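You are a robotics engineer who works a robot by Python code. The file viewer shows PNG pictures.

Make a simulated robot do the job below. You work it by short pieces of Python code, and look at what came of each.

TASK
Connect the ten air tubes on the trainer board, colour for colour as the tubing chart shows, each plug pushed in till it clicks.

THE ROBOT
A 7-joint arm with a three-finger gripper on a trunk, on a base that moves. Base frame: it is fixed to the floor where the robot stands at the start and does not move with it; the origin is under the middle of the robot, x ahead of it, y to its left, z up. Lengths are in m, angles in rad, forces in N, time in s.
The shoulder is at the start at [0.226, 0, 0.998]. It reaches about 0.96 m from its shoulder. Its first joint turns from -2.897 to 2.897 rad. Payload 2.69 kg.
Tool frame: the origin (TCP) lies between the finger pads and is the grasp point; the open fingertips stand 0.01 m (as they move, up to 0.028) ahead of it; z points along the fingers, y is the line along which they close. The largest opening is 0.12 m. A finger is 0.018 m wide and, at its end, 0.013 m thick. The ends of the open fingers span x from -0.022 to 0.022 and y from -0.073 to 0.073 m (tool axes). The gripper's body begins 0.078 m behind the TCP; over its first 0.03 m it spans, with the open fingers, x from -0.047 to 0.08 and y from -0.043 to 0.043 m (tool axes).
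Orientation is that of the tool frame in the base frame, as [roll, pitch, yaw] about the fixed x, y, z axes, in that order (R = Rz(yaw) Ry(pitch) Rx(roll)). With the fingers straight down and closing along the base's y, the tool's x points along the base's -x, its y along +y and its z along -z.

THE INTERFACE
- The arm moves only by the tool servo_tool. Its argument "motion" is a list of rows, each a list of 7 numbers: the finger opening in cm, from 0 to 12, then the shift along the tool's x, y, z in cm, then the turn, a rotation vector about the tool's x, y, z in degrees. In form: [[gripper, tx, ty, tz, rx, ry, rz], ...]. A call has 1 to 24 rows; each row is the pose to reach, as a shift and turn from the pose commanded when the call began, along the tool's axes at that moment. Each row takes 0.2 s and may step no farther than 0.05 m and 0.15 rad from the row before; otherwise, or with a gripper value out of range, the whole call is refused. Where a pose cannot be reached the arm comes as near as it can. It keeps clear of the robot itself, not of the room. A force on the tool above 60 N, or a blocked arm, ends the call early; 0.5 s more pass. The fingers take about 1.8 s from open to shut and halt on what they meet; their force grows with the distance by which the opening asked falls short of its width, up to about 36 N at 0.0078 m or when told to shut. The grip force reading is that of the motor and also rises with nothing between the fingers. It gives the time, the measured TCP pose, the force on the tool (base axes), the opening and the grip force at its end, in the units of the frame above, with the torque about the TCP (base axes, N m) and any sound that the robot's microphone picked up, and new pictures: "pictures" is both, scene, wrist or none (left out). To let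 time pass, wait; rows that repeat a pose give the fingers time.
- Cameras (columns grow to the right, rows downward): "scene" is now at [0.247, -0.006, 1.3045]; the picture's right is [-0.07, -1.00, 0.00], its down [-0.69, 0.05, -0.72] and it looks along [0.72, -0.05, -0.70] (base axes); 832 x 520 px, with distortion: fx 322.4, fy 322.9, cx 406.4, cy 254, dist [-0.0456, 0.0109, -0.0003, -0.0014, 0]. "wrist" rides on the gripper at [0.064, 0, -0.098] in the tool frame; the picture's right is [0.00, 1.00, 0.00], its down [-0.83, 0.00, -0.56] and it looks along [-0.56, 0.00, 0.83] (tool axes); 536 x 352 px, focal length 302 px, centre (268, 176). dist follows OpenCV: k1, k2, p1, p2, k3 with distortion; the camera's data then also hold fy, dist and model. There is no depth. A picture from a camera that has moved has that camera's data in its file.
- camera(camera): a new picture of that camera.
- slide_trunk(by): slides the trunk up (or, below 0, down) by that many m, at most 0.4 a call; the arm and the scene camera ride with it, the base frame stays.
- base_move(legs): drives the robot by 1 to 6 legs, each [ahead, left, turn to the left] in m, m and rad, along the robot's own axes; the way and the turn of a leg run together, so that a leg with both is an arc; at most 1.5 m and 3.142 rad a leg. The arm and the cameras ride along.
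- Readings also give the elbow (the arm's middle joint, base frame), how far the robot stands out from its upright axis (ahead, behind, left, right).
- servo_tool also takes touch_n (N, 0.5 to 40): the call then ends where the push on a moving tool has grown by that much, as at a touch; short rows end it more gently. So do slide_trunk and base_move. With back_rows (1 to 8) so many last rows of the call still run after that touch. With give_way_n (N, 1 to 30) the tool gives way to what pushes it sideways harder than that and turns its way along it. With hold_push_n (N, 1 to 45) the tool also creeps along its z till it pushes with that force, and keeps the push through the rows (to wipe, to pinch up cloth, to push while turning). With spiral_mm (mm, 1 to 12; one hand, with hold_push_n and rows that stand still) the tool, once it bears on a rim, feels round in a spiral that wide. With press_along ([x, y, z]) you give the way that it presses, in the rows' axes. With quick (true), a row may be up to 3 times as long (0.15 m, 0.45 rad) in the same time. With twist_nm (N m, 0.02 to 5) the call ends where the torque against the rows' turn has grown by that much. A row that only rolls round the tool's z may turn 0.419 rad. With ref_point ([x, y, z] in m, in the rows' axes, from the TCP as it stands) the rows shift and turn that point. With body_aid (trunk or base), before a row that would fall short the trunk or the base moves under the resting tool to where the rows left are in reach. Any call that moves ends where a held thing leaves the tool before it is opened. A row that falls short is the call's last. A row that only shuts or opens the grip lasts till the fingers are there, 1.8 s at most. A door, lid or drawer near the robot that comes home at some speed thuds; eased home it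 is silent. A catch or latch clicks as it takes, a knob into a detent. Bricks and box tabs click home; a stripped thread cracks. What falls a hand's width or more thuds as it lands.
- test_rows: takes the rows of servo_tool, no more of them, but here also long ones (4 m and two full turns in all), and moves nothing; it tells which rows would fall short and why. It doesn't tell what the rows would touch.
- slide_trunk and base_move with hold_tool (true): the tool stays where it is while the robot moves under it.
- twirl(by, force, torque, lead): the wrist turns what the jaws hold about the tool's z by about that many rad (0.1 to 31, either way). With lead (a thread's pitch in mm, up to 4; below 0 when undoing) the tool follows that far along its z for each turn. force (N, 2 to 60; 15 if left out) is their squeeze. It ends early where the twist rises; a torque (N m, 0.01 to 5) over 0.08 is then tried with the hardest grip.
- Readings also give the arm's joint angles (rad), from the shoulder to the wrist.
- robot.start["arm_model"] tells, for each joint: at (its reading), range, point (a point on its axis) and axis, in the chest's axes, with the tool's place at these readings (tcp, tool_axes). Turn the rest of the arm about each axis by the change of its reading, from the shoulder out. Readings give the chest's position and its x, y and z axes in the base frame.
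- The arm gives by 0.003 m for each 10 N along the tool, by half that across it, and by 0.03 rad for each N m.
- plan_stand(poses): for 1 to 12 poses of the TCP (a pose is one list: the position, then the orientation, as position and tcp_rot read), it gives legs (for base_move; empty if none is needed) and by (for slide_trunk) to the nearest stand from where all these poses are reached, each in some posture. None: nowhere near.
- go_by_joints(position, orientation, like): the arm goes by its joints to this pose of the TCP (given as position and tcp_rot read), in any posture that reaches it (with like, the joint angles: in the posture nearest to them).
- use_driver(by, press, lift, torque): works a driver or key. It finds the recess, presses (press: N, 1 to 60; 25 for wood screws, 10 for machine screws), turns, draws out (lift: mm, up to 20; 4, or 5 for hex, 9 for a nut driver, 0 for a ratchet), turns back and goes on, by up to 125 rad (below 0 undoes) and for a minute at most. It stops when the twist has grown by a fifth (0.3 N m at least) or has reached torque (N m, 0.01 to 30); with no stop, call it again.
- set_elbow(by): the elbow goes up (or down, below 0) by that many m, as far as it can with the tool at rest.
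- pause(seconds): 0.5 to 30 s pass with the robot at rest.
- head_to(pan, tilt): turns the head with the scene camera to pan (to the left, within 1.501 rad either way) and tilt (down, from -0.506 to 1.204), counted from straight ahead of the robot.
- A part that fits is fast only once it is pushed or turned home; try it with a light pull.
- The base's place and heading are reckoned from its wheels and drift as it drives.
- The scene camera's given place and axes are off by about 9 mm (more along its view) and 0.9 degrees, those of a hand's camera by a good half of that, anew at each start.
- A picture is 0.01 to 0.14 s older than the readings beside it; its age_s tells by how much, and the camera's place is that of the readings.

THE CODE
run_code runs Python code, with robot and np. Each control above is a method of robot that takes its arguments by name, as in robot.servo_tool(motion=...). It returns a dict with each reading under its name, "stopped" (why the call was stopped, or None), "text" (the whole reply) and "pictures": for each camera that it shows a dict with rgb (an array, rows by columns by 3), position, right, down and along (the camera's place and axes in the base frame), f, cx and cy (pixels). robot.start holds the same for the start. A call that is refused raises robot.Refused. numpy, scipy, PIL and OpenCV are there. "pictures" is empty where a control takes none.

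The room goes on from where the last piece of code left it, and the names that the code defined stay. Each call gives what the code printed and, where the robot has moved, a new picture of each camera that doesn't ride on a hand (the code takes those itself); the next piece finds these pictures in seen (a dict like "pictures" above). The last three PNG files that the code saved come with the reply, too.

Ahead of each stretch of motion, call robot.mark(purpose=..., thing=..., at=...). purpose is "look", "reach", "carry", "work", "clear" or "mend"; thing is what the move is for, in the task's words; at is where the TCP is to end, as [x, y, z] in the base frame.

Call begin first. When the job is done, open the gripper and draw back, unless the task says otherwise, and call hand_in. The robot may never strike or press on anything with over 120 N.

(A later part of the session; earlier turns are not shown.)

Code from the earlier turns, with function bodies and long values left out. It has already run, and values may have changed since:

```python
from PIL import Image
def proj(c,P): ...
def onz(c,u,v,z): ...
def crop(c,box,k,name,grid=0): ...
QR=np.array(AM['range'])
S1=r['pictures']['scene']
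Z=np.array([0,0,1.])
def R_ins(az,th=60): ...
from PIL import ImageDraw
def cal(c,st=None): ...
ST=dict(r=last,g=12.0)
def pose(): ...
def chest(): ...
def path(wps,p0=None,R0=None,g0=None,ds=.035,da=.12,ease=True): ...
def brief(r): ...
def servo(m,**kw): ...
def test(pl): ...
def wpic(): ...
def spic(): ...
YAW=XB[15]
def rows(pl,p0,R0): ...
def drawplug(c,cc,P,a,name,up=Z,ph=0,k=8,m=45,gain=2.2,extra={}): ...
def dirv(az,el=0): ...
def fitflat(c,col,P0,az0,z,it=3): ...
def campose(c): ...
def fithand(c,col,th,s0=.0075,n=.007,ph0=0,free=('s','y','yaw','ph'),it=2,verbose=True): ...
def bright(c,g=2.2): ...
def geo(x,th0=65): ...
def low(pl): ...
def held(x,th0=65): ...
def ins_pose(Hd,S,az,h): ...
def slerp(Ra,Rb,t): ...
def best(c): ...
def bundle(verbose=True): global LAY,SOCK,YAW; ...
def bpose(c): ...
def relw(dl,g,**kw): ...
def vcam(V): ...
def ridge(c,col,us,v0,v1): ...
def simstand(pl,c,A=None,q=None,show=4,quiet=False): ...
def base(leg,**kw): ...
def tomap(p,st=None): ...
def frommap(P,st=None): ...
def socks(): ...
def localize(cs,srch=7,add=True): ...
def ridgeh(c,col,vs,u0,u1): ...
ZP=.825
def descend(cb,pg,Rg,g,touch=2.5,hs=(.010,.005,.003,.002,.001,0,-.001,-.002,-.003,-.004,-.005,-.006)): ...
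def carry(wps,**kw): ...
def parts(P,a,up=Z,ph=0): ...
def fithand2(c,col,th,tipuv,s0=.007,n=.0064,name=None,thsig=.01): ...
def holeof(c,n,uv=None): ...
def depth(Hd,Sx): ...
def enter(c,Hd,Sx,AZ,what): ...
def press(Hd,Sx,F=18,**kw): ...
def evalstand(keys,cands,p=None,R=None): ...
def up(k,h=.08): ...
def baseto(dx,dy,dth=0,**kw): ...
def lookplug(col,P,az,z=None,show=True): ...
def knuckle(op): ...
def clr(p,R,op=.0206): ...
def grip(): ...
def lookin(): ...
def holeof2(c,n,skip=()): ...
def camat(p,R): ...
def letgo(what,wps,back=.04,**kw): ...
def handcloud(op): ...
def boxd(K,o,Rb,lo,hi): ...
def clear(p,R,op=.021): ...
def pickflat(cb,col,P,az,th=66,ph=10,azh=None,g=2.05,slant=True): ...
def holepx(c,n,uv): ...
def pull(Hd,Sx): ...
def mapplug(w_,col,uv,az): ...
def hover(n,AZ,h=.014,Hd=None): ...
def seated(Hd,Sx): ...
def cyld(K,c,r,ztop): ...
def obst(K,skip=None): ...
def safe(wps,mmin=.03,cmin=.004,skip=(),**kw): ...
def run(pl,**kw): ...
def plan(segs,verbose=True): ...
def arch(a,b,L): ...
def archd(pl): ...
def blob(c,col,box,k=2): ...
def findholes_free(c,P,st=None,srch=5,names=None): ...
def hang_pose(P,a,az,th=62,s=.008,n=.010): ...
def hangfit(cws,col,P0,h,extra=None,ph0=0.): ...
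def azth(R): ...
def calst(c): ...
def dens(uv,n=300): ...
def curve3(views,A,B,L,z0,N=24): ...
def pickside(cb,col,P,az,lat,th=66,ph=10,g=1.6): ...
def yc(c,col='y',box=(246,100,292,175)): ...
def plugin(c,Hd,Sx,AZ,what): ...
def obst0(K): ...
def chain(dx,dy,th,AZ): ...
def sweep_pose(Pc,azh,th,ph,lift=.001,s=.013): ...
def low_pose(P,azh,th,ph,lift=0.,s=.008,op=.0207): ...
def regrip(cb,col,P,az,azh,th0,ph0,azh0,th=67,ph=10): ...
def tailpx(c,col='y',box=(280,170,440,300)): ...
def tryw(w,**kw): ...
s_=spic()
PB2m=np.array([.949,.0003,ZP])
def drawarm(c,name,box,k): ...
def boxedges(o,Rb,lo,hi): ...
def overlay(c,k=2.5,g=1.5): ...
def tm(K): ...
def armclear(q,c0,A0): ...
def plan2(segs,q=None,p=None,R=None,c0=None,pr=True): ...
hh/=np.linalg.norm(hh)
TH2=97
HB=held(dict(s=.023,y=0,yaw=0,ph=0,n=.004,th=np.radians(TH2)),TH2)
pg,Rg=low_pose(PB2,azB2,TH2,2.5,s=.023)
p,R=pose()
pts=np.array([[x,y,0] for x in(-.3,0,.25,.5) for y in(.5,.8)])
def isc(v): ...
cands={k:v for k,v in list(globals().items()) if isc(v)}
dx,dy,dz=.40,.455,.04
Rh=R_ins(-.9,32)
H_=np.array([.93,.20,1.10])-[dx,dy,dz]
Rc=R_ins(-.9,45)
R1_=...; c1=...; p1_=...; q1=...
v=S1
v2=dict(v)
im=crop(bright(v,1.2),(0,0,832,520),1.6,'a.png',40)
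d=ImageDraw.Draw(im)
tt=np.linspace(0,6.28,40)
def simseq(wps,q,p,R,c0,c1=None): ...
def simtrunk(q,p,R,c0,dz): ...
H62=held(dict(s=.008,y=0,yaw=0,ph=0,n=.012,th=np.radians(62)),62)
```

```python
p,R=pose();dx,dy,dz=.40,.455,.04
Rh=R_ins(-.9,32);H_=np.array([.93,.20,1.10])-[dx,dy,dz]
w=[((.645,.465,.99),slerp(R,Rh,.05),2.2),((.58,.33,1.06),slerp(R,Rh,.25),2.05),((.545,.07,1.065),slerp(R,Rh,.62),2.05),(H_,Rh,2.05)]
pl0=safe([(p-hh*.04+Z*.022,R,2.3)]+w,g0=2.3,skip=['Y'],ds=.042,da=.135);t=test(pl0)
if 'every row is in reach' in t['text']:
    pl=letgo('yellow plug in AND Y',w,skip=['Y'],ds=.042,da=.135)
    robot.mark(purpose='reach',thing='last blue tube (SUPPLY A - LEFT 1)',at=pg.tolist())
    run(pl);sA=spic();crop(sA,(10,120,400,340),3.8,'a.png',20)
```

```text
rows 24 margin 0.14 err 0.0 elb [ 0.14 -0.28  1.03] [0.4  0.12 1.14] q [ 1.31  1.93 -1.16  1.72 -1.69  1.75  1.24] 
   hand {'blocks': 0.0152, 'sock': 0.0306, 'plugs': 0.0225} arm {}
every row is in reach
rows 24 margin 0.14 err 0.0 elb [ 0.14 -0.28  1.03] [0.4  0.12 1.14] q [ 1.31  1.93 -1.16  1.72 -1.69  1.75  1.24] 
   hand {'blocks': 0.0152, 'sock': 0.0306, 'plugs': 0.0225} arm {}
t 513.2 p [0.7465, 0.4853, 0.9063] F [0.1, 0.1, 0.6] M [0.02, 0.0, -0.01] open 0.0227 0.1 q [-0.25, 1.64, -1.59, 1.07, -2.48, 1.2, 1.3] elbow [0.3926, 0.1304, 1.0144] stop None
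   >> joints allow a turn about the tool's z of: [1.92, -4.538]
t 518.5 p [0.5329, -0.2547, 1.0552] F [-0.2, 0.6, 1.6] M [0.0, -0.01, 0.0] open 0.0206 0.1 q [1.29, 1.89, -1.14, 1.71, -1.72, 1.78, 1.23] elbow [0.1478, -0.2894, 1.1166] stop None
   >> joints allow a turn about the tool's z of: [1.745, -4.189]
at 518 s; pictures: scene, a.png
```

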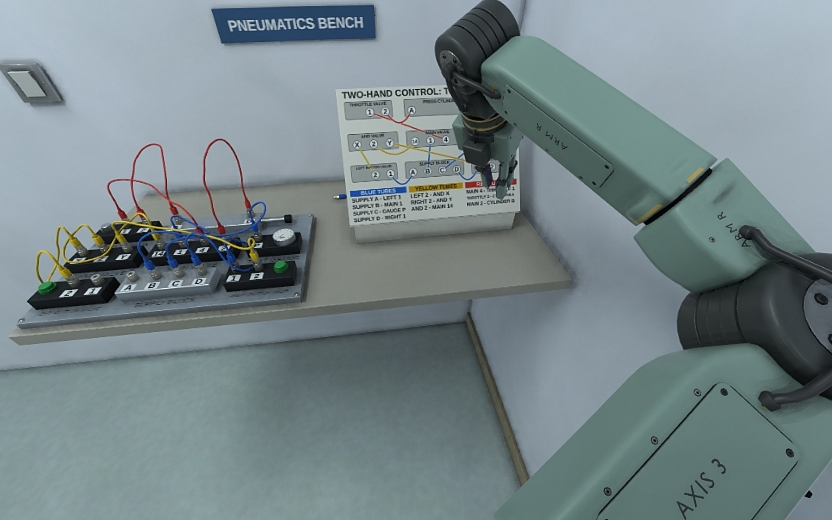

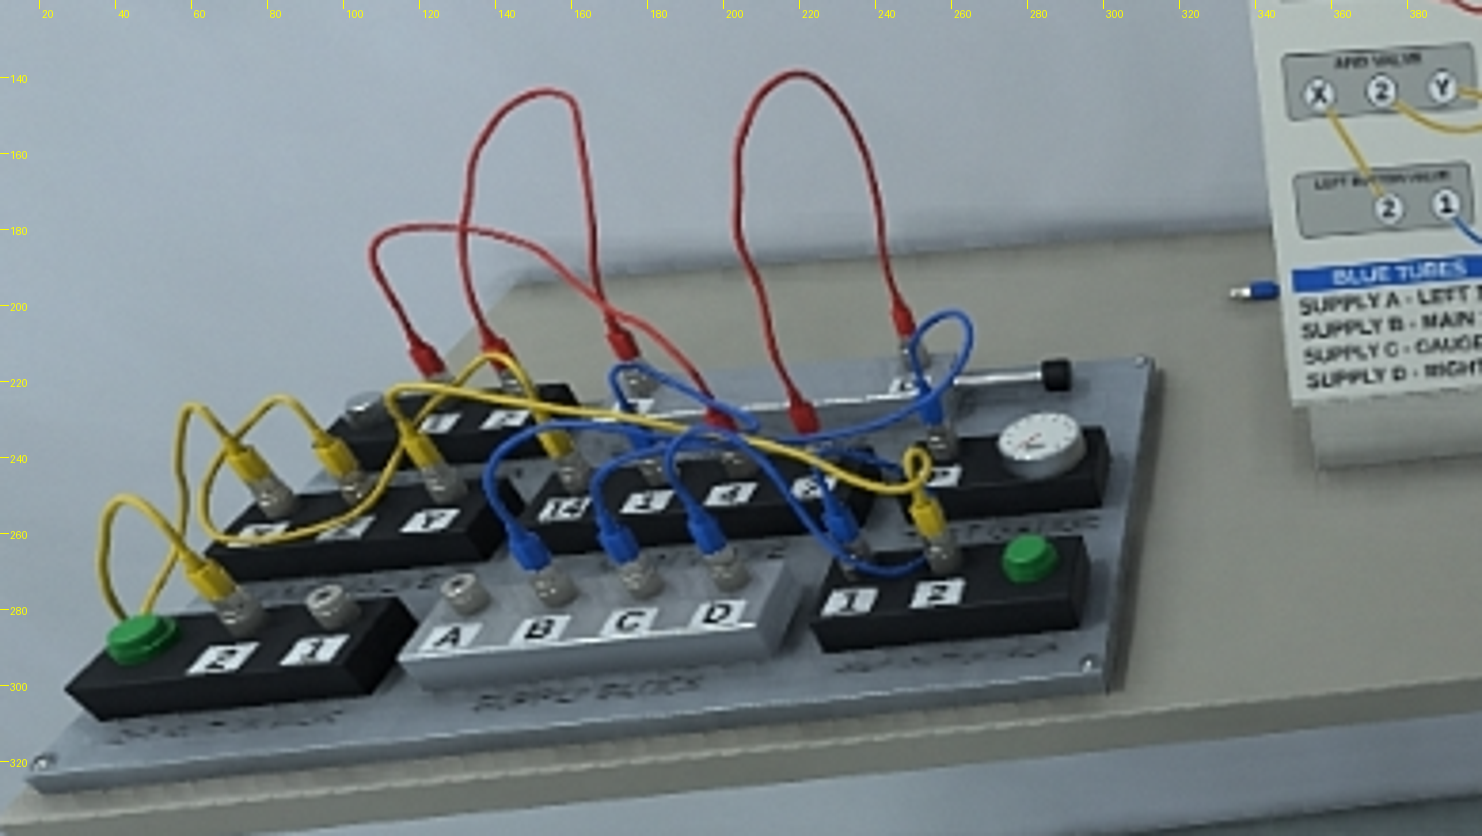

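```python
print(ST['r']['trunk travel left (down, up)'],chest()[0])
up=min(.045,ST['r']['trunk travel left (down, up)'][1]-.002)
o=plan2([('base',0,0,up),('base',dx,dy),('arm',[((.955,.10,.99),slerp(Rh,Rg,.8)),(pg+[0,.02,.06],Rg),(pg,Rg)])])
```

```text
[-0.569, 0.044] [-0.0519  0.0447  0.9919]
  base m 0.23 j 6 E 0 q [ 1.29  1.89 -1.14  1.71 -1.72  1.78  1.23] elb [ 0.15 -0.29  1.16] hand {} arm {}
  base m 0.23 j 6 E 0 q [ 1.29  1.89 -1.14  1.71 -1.72  1.78  1.23] elb [0.55 0.17 1.16] hand {} arm {}
  arm m 0.21 j 6 E 0.0 q [ 1.03  1.65 -1.59  0.72 -1.64  1.62  1.26] elb [0.64 0.19 1.06] hand {'foot': 0.002, 'table': -0.001} arm {'chart': 0.029, 'wall': 0.055, 'arch': 0.061, 'loops': 0.02}
at 518 s; pictures: none, as the robot has not moved
```

```python
robot.mark(purpose='reach',thing='last blue tube (SUPPLY A - LEFT 1)',at=pg.tolist())
r=robot.slide_trunk(by=.04);ST['r']=r;brief(r)
r=baseto(dx,dy)
s_=spic();c=wpic();crop(c,(0,0,536,352),2.5,'a.png',20)
print(r['text'])
```

```text
t 519.6 p [0.5329, -0.2556, 1.0936] F [0.8, 0.1, -0.3] M [-0.01, 0.01, 0.02] open 0.0206 0.1 q [1.29, 1.88, -1.13, 1.71, -1.73, 1.78, 1.23] elbow [0.147, -0.2872, 1.1567] stop None
t 524.0 p [0.937, 0.1999, 1.0954] F [0.0, 0.5, -0.7] M [0.02, -0.03, -0.03] open 0.0206 0.0 q [1.29, 1.88, -1.13, 1.71, -1.73, 1.79, 1.23] elbow [0.552, 0.1673, 1.1537] stop None
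[0.2269, 0.51, -0.085] [0.354, 0.5019, 1.0309]
clock: 524.0
position: [0.937, 0.1999, 1.0954]
tcp_rot: [-3.141, -0.549, -0.905]
ft_force: [0.0, 0.5, -0.7]
wrist_torque: [0.02, -0.03, -0.03]
opening: 0.0206
finger_force: 0.0
joint angles: [1.286, 1.883, -1.134, 1.714, -1.728, 1.787, 1.232]
elbow: [0.552, 0.1673, 1.1537]
trunk travel left (down, up): [-0.608, 0.005]
robot x, y, heading: [0.2269, 0.51, -0.085]
stands out: [0.764, 0.306, 0.306, 0.386]
chest position: [0.354, 0.5019, 1.0309]
chest axes: [[0.9966, -0.0825, 0.0002], [0.0825, 0.9966, 0.0002], [-0.0002, -0.0002, 1.0]]
head pan, tilt: [-0.15, 0.7]
at 524 s; pictures: scene, a.png
```

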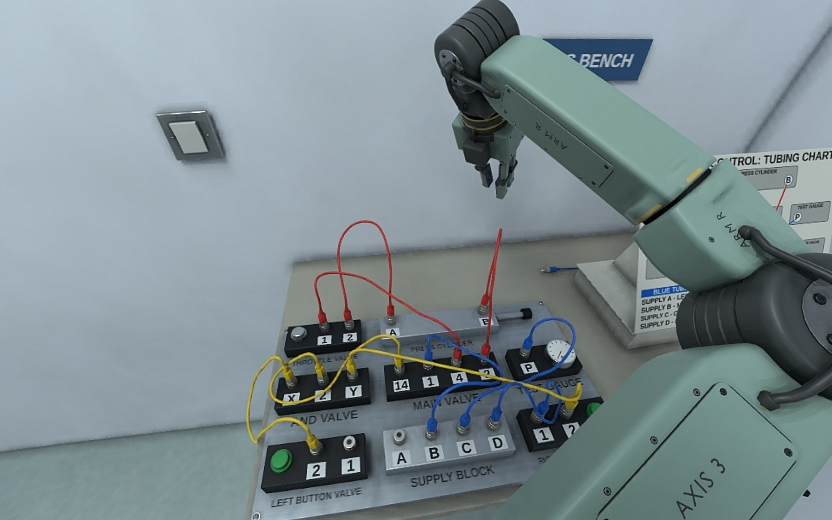

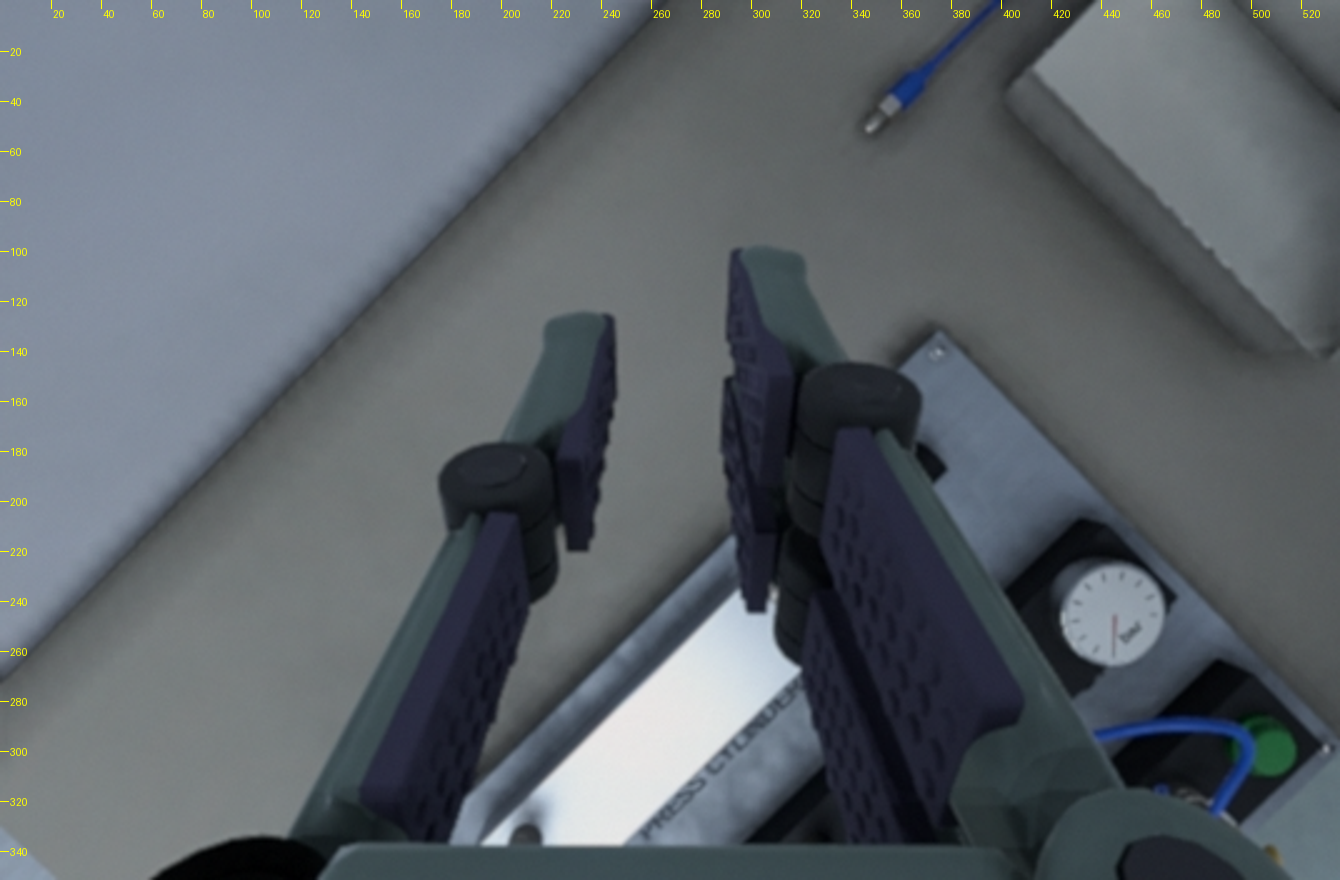

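```python
L=localize([s_])
cb=best(c);P,az,e=fitflat(cb,'b',onz(cal(cb),366,31,ZP),1.49,ZP,it=5);print(P,az,e,frommap(PB2m))
overlay(s_,k=1.8,g=1.1).save('a.png');overlay(c).save('b.png')
drawplug(cb,cal(cb),P,dirv(az),'c.png',m=30,k=12,gain=1.7)
```

```text
stand 14 [-0.0031  0.0097  0.0124] n [['L1', 'A']] rms 0.09 max 0.1
[ 0.9441 -0.0137  0.825 ] 1.4523479421221106 0.05437671186761198 [ 0.9477 -0.0125  0.825 ]
at 524 s; pictures: t.png, b.png, c.png
```

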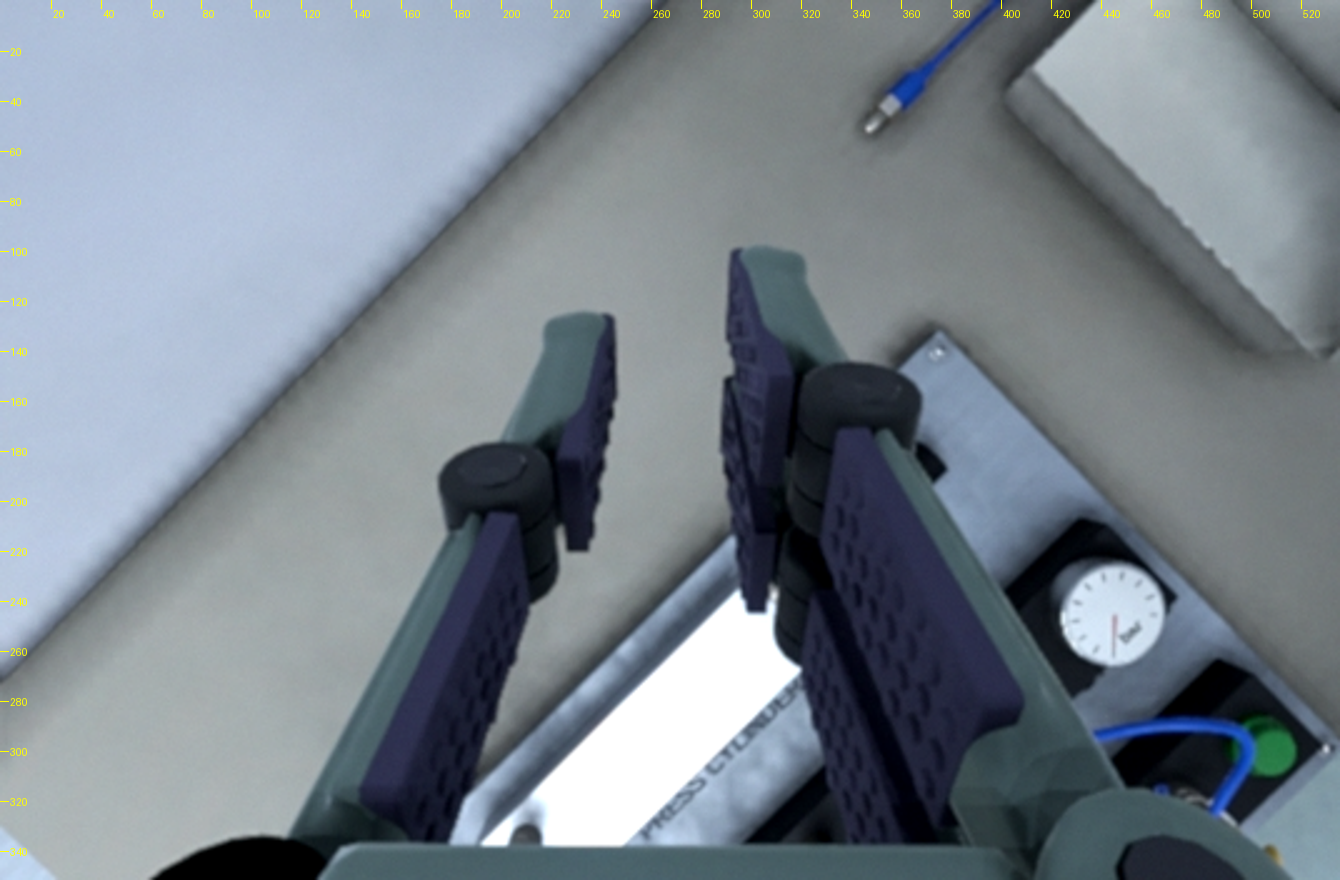

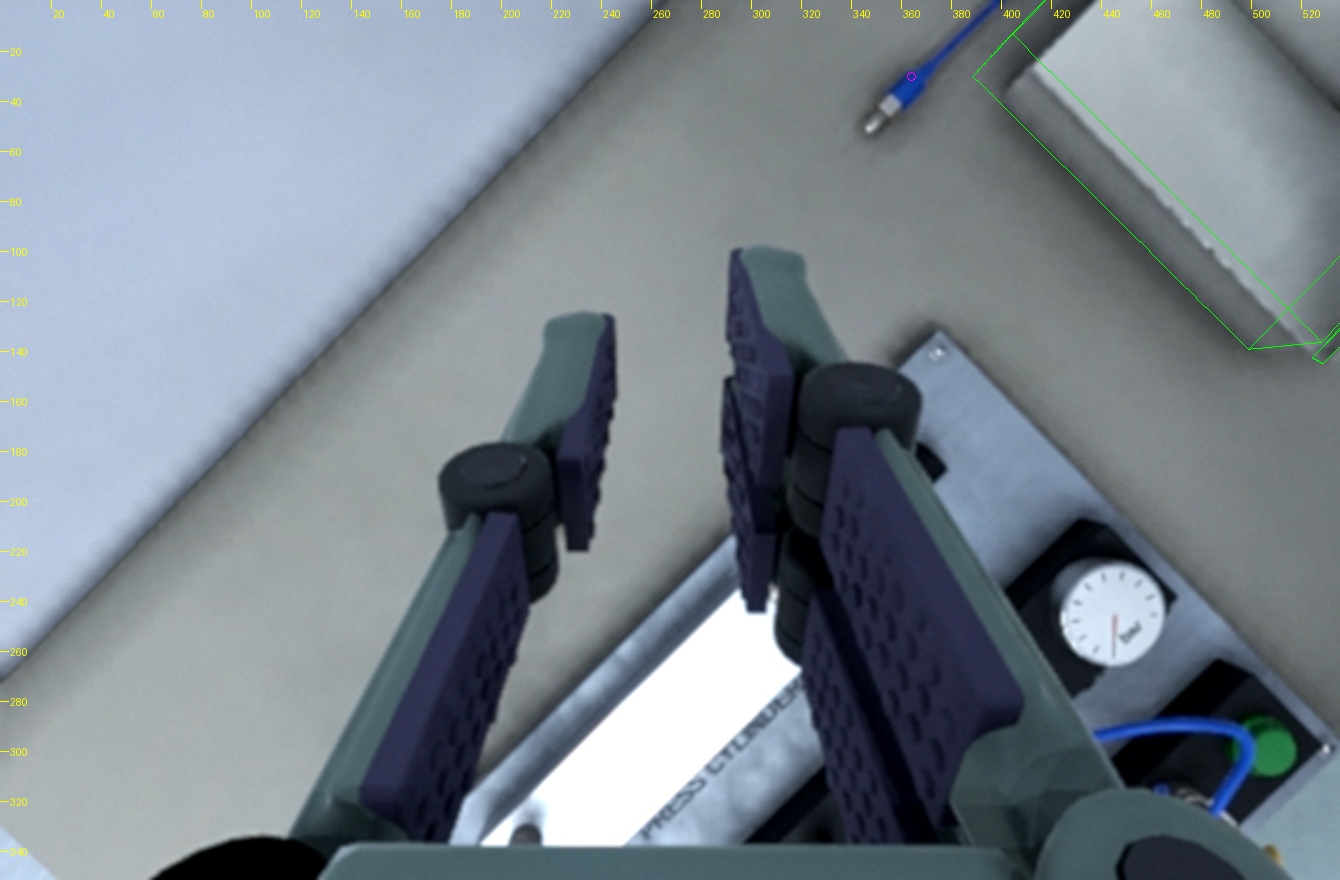

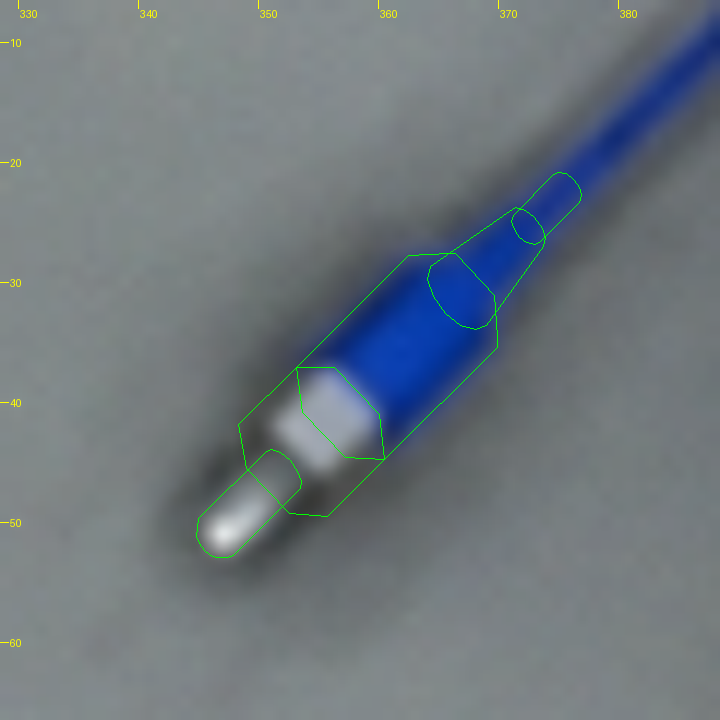

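```python
azB=1.47;PB=P.copy()
pg,Rg=low_pose(PB,azB,TH2,2.5,s=.023);ST['skip']=[]
w=[((.955,.10,.99),slerp(Rh,Rg,.8),2.05),(pg+[.001,.022,.062],Rg,2.05),(pg+[0,.005,.022],Rg,2.05)]
o=plan2([('arm',[x[:2] for x in w]),('arm',[(pg,Rg)])])
pl=path(w,ds=.035,da=.12);t=test(pl)
if 'every row is in reach' in t['text'] and o[0][0][2]['chart']>.02:
    robot.mark(purpose='reach',thing='last blue tube (SUPPLY A - LEFT 1)',at=pg.tolist())
    run(pl)
    print({k:round(float(v),3) for k,v in armclear(np.array(ST['r']['joint angles']),*chest())[0].items()})
    cb,P,az=lookplug('b',PB,azB)
```

```text
arm m 0.2 j 6 E 0.0 q [ 1.05  1.68 -1.57  0.76 -1.62  1.66  1.28] elb [0.64 0.18 1.07] hand {'foot': 0.006, 'table': 0.021} arm {'chart': 0.026, 'wall': 0.058, 'arch': 0.069, 'loops': 0.03}
  arm m 0.36 j 6 E 0.0 q [ 1.05  1.66 -1.59  0.74 -1.62  1.63  1.27] elb [0.64 0.18 1.06] hand {'foot': 0.001, 'table': -0.001} arm {'chart': 0.026, 'wall': 0.058, 'arch': 0.066, 'loops': 0.02}
every row is in reach
t 526.9 p [0.9456, -0.0057, 0.8696] F [-0.1, -0.5, -0.5] M [-0.01, -0.01, 0.02] open 0.0206 0.2 q [1.04, 1.66, -1.5, 0.75, -1.7, 1.69, 1.28] elbow [0.6382, 0.1856, 1.0633] stop None
   >> joints allow a turn about the tool's z of: [1.745, -4.189]
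{'chart': 0.028, 'wall': 0.057, 'arch': 0.065, 'loops': 0.022}
plug [ 0.9442 -0.0127  0.825 ] 1.459 e 0.065
at 527 s; pictures: scene, a.png, b.png
```

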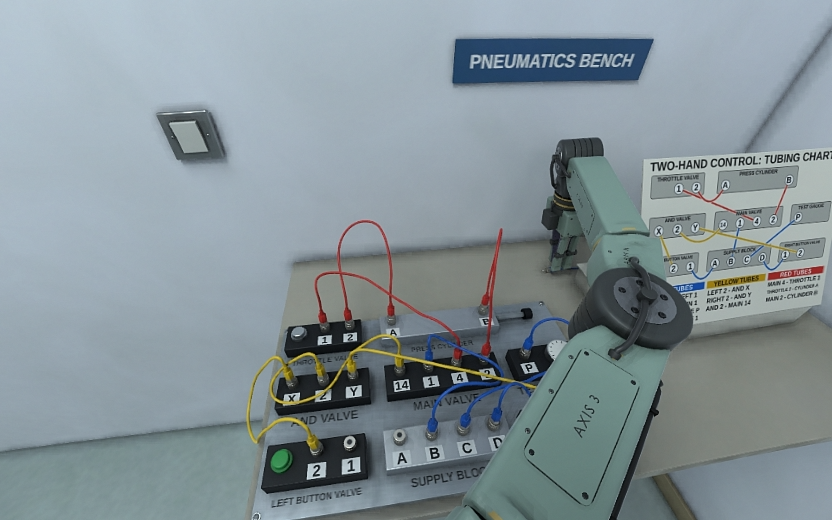

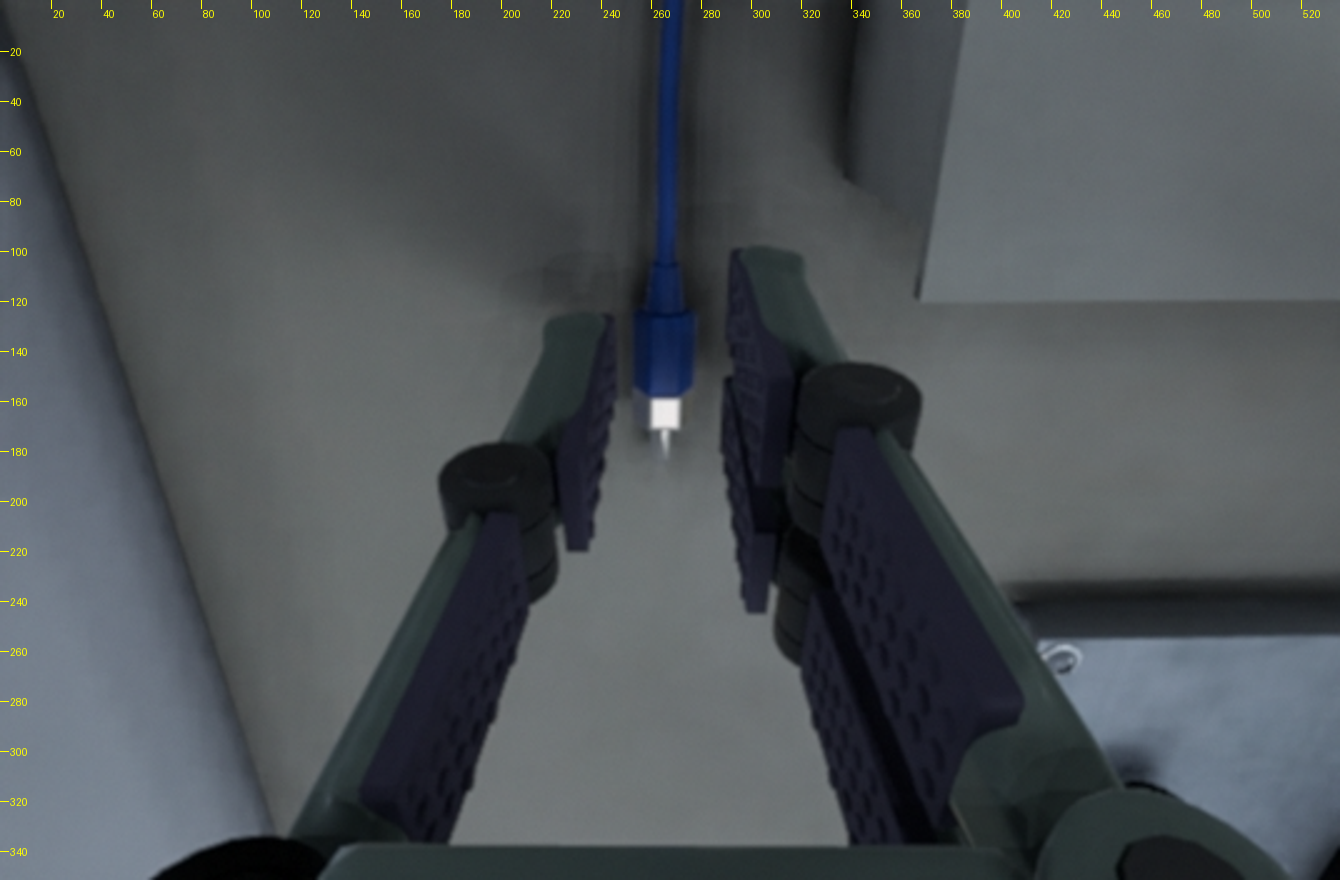

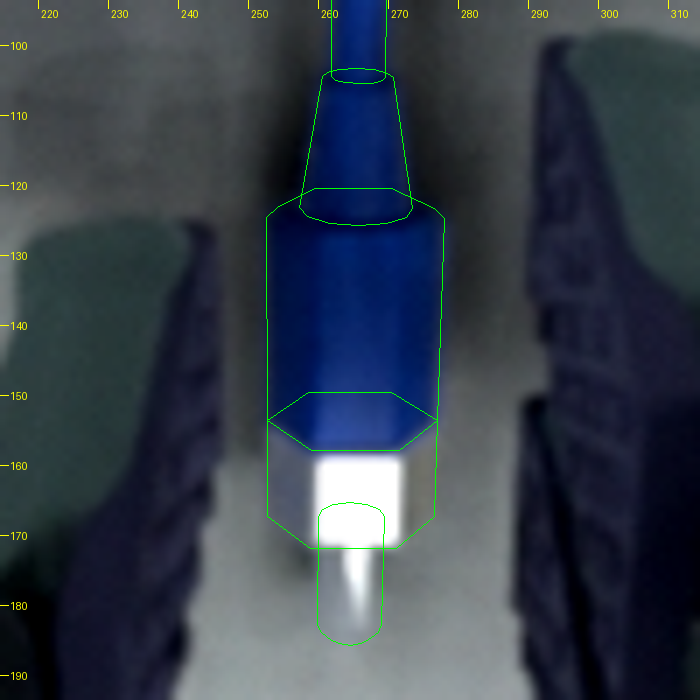

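```python
pg,Rg=low_pose(P,az,TH2,2.5,s=.0228)
pl=[(pg+Z*h_+np.array([0,.2*max(h_-.004,0),0]),Rg,2.05) for h_ in(.015,.009,.005,.003,.0015,.0005,-.0005,-.0015,-.0025,-.0035,-.0045,-.0055)]
r=servo(rows(pl,*campose(cb)),touch_n=2.5);dz_=r['position'][2]-pg[2];print('touch dz',round(dz_,4))
c=wpic();x,g_=fithand(c,'b',TH2,s0=.0228,n=.0007,ph0=0);crop(bright(c,1.8),(218,110,318,230),7,'b.png',10)
if r['stopped'] and abs(dz_)<.0025 and .021<x['s']<.0255 and abs(x['y'])<.003:
    r=servo([[0,0,0,0,0,0,0]]);c=wpic();crop(bright(c,1.8),(218,110,318,230),7,'c.png',10)
```

```text
t 529.3 p [0.9466, -0.0114, 0.8503] F [-0.4, 0.3, 1.7] M [0.02, -0.01, 0.01] open 0.0206 0.0 q [1.04, 1.63, -1.51, 0.74, -1.71, 1.66, 1.28] elbow [0.639, 0.1867, 1.0529] stop stopped in row 9: the force on the tool changed by as much as was asked; the commanded pose now lies on the row's line, as far along as the tool got
   >> joints allow a turn about the tool's z of: [1.745, -4.189]
   >> stopped in row 9: the force on the tool changed by as much as was asked; the commanded pose now lies on the row's line, as far along as the tool got
touch dz 0.002
{'s': 22.17, 'y': 0.018, 'yaw': -0.108, 'ph': 1.474, 'n': 0.7, 'th': 97.007, 'e': 0.084}
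t 530.1 p [0.9466, -0.0114, 0.8503] F [0.9, -0.9, 0.5] M [0.01, 0.0, 0.02] open 0.0142 33.2 q [1.04, 1.63, -1.51, 0.74, -1.71, 1.66, 1.28] elbow [0.639, 0.1867, 1.0529] stop None
   >> mean force: [-0.17, -0.01, -0.16]
   >> joints allow a turn about the tool's z of: [1.745, -4.189]
at 530 s; pictures: scene, b.png, c.png
```

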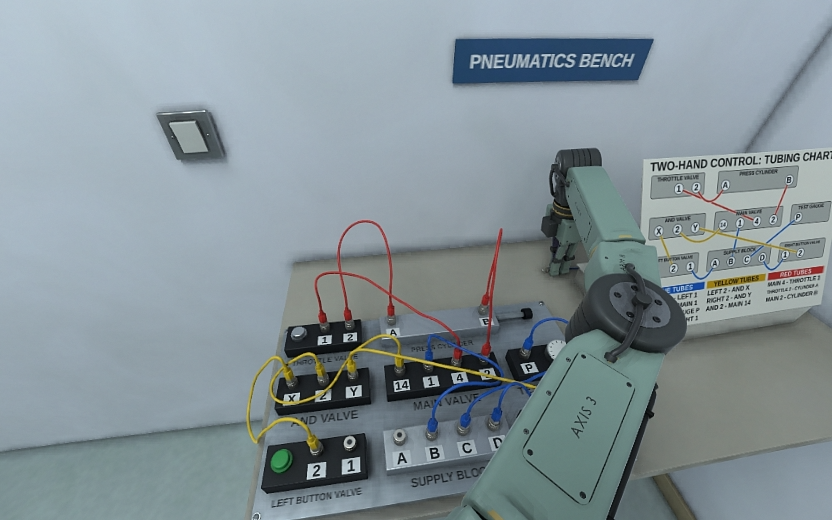

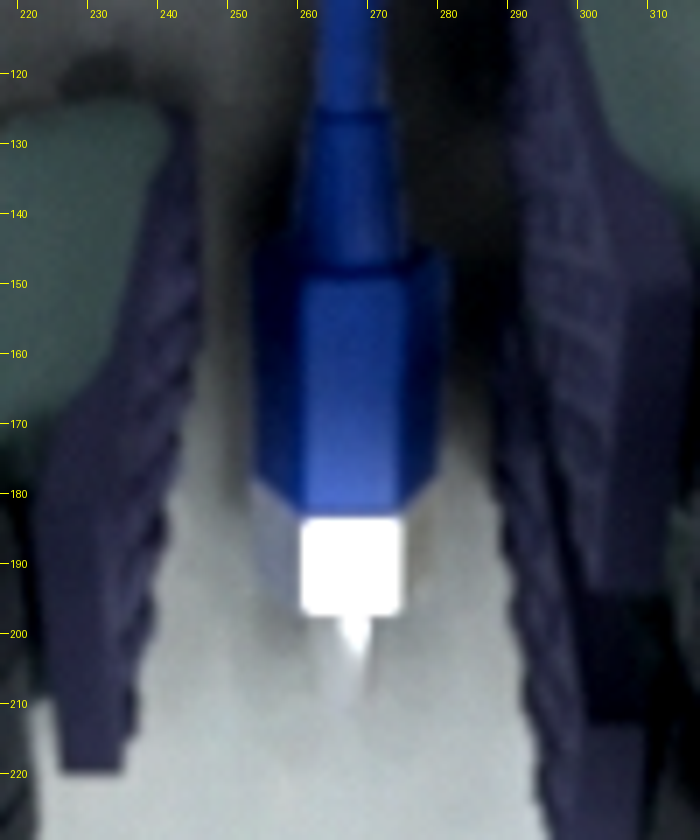

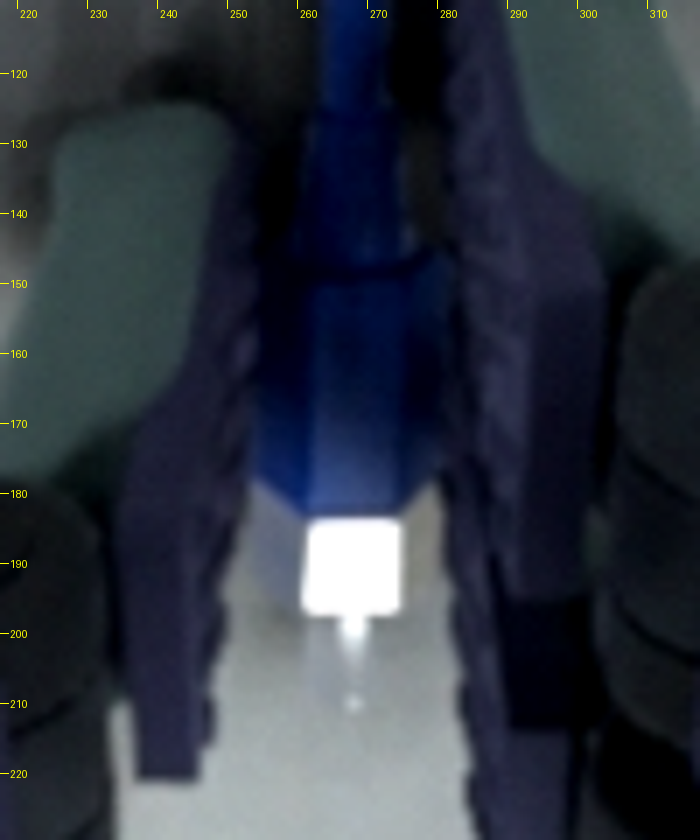

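```python
p,R=pose();Rc=R_ins(-.95,42)
w=[(p+[.002,.012,.04],R,0),((.958,.10,.96),slerp(R,Rc,.25),0),((.96,.17,1.07),slerp(R,Rc,.65),0),((.935,.135,1.15),Rc,0)]
o=plan2([('arm',[x[:2] for x in w])])
pl=path(w,ds=.028,da=.1);t=test(pl)
if 'every row is in reach' in t['text'] and o[0][0][2]['chart']>.02:
    robot.mark(purpose='carry',thing='last blue tube, to SUPPLY A',at=ins_pose(HB,socks()['A'],.25,.014)[0].tolist())
    run(pl);s_=spic();c=wpic();crop(bright(s_,1.3),(440,100,720,380),4.5,'a.png',20);crop(c,(0,0,536,352),2.5,'b.png',20)
```

```text
arm m 0.14 j 2 E 0.0 q [ 1.4   2.01 -1.18  1.65 -1.77  1.63  1.16] elb [0.52 0.18 1.2 ] hand {'foot': 0.006, 'table': 0.021} arm {'chart': 0.028, 'wall': 0.056, 'arch': 0.062, 'loops': 0.022}
every row is in reach
t 533.8 p [0.9326, 0.1345, 1.151] F [-1.1, 0.0, -0.1] M [-0.03, 0.02, 0.01] open 0.0142 35.7 q [1.39, 1.98, -1.15, 1.66, -1.81, 1.67, 1.15] elbow [0.5176, 0.1759, 1.1848] stop None
   >> joints allow a turn about the tool's z of: [1.92, -0.349]
at 534 s; pictures: scene, a.png, b.png
```

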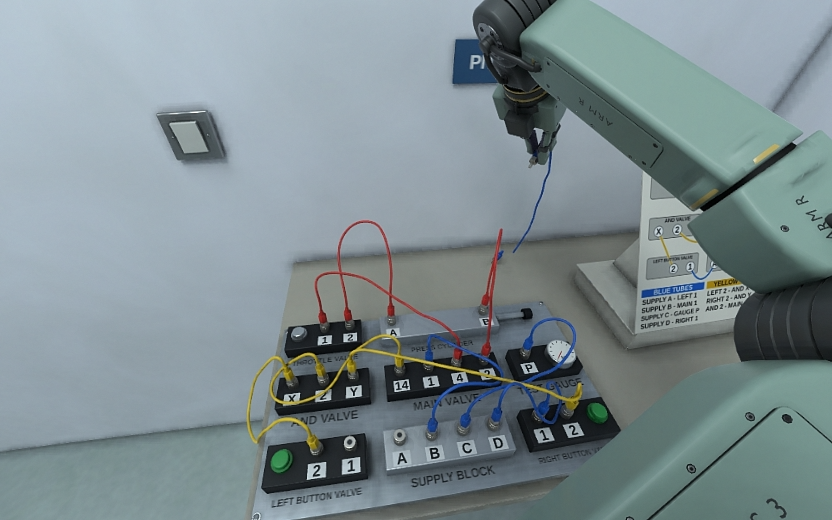

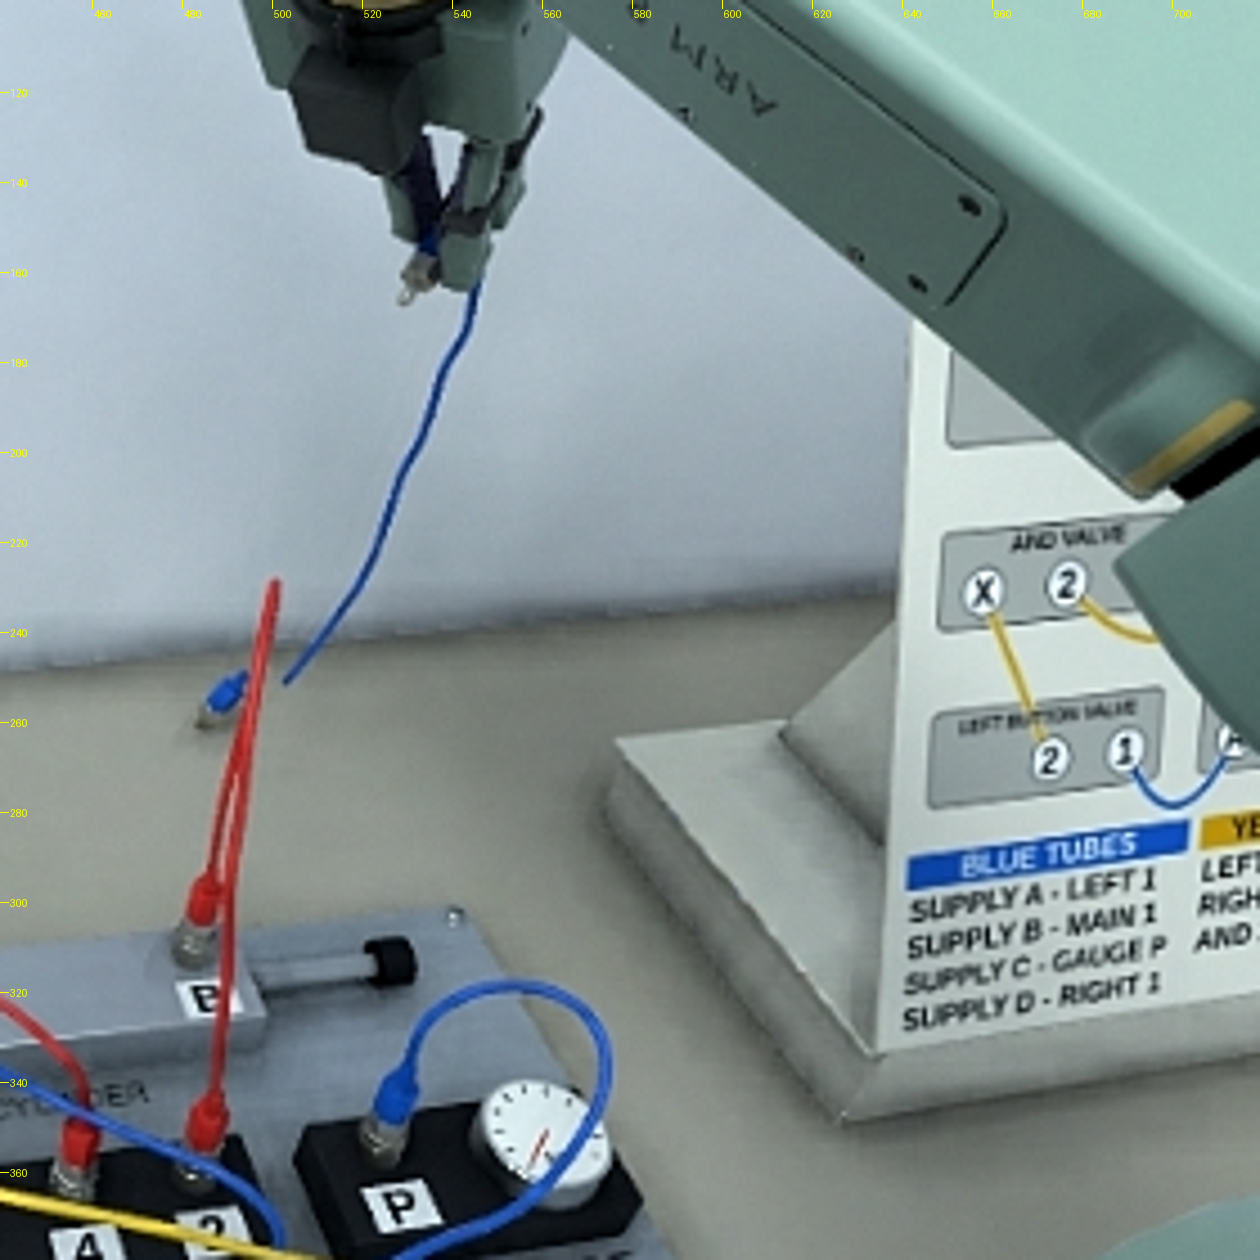

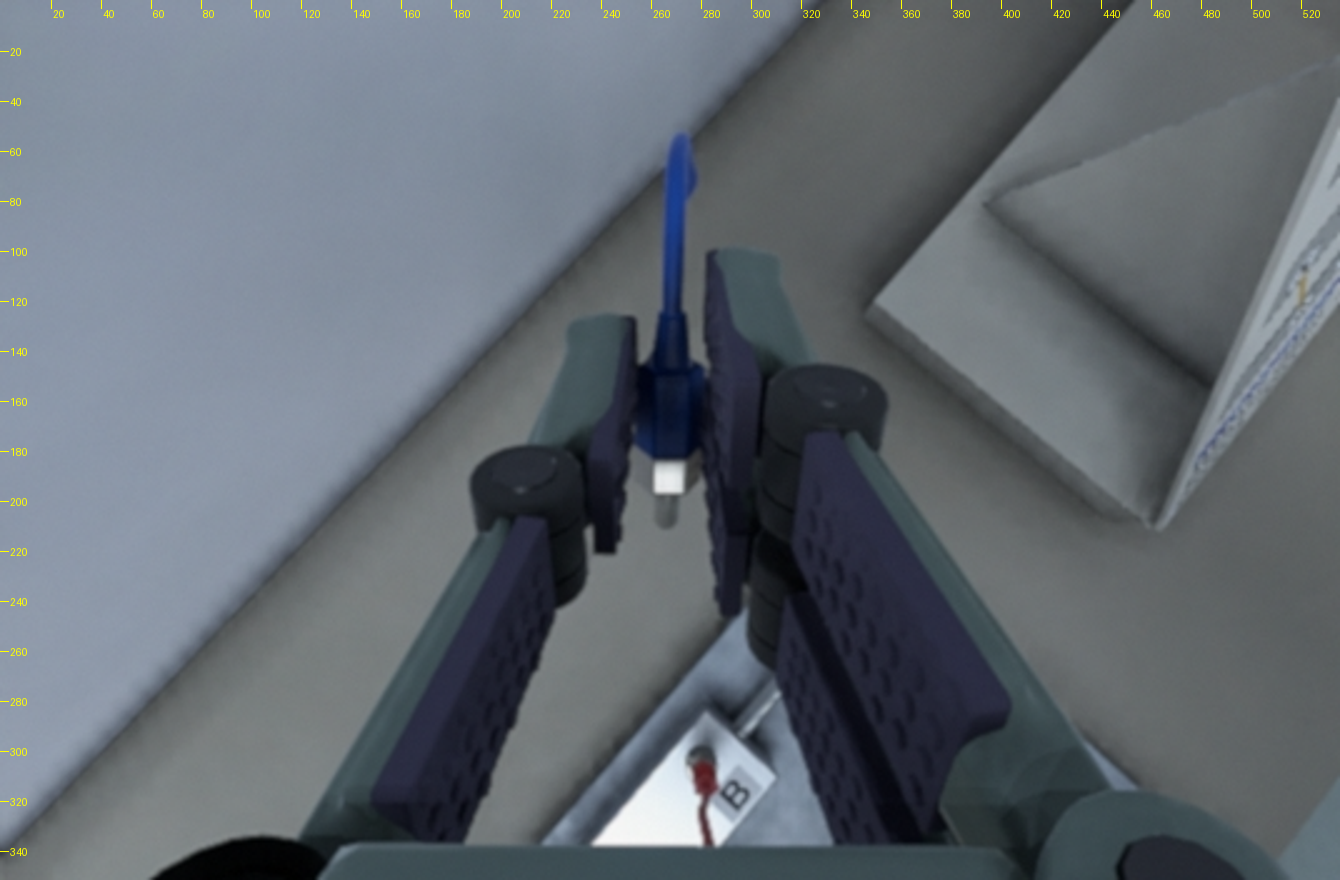

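```python
import time
ims=[]
for i in range(6):
    s_=spic();ims.append(np.array(crop(bright(s_,1.3),(460,140,580,320),2.6,'t.png',20)));time.sleep(.2)
Image.fromarray(np.vstack([np.hstack(ims[:3]),np.hstack(ims[3:])])).save('a.png')
```

```text
at 539 s; pictures: t.png, a.png
```

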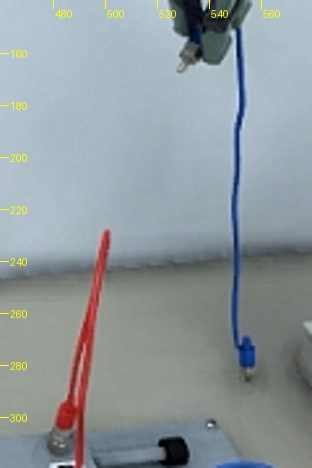

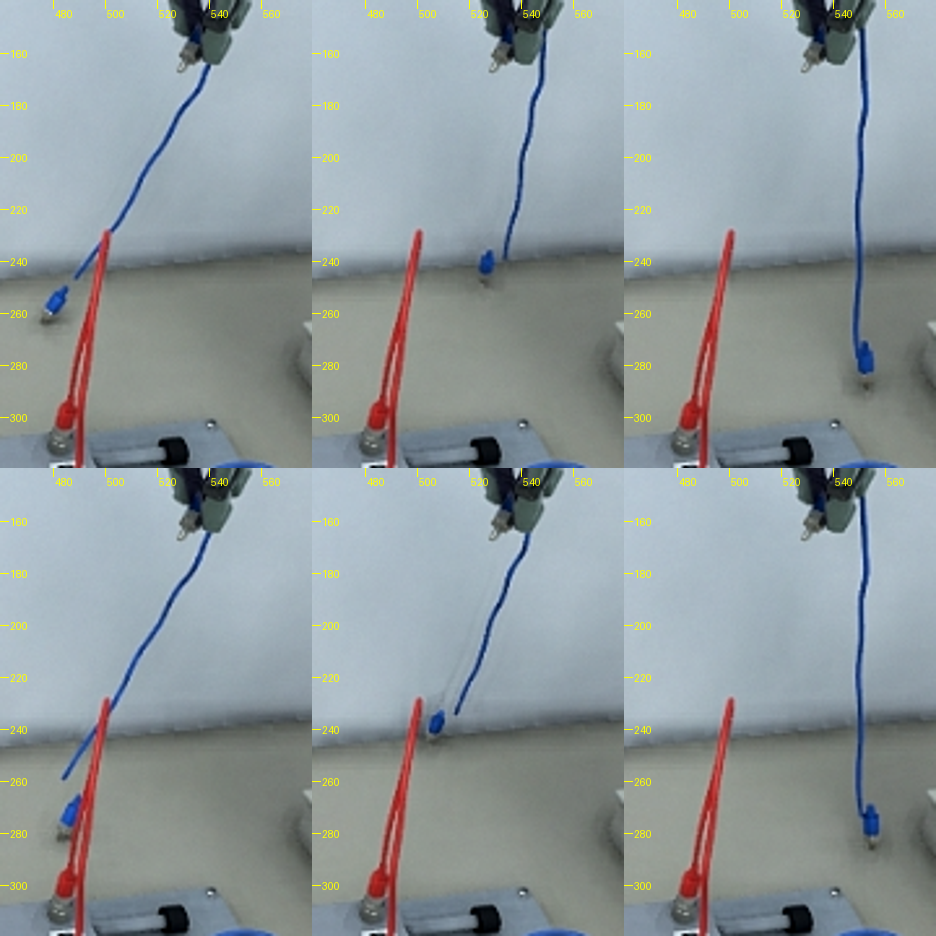

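```python
w=[((.93,.115,1.108),Rc,0),((.905,.085,1.112),Rc,0)]
o=plan2([('arm',[x[:2] for x in w]),('base',-.48,.025)])
if o[0][0][2]['chart']>.02:
    run(path(w,ds=.015))
    ims=[]
    for i in range(3):
        s_=spic();ims.append(np.array(crop(bright(s_,1.3),(490,140,630,330),3.4,'t.png',20)));time.sleep(.25)
    Image.fromarray(np.hstack(ims)).save('a.png')
```

```text
arm m 0.21 j 2 E 0.0 q [ 1.5   1.89 -1.16  1.72 -1.85  1.59  1.09] elb [0.48 0.16 1.16] hand {} arm {}
  base m 0.28 j 2 E 0 q [ 1.5   1.89 -1.16  1.72 -1.85  1.59  1.09] elb [0.   0.18 1.16] hand {} arm {}
t 545.1 p [0.9062, 0.0858, 1.11] F [0.5, 0.4, 0.0] M [0.03, -0.01, 0.02] open 0.0142 36.3 q [1.51, 1.89, -1.17, 1.73, -1.85, 1.58, 1.1] elbow [0.4779, 0.1588, 1.1615] stop None
   >> joints allow a turn about the tool's z of: [2.094, -1.047]
at 546 s; pictures: scene, t.png, a.png
```

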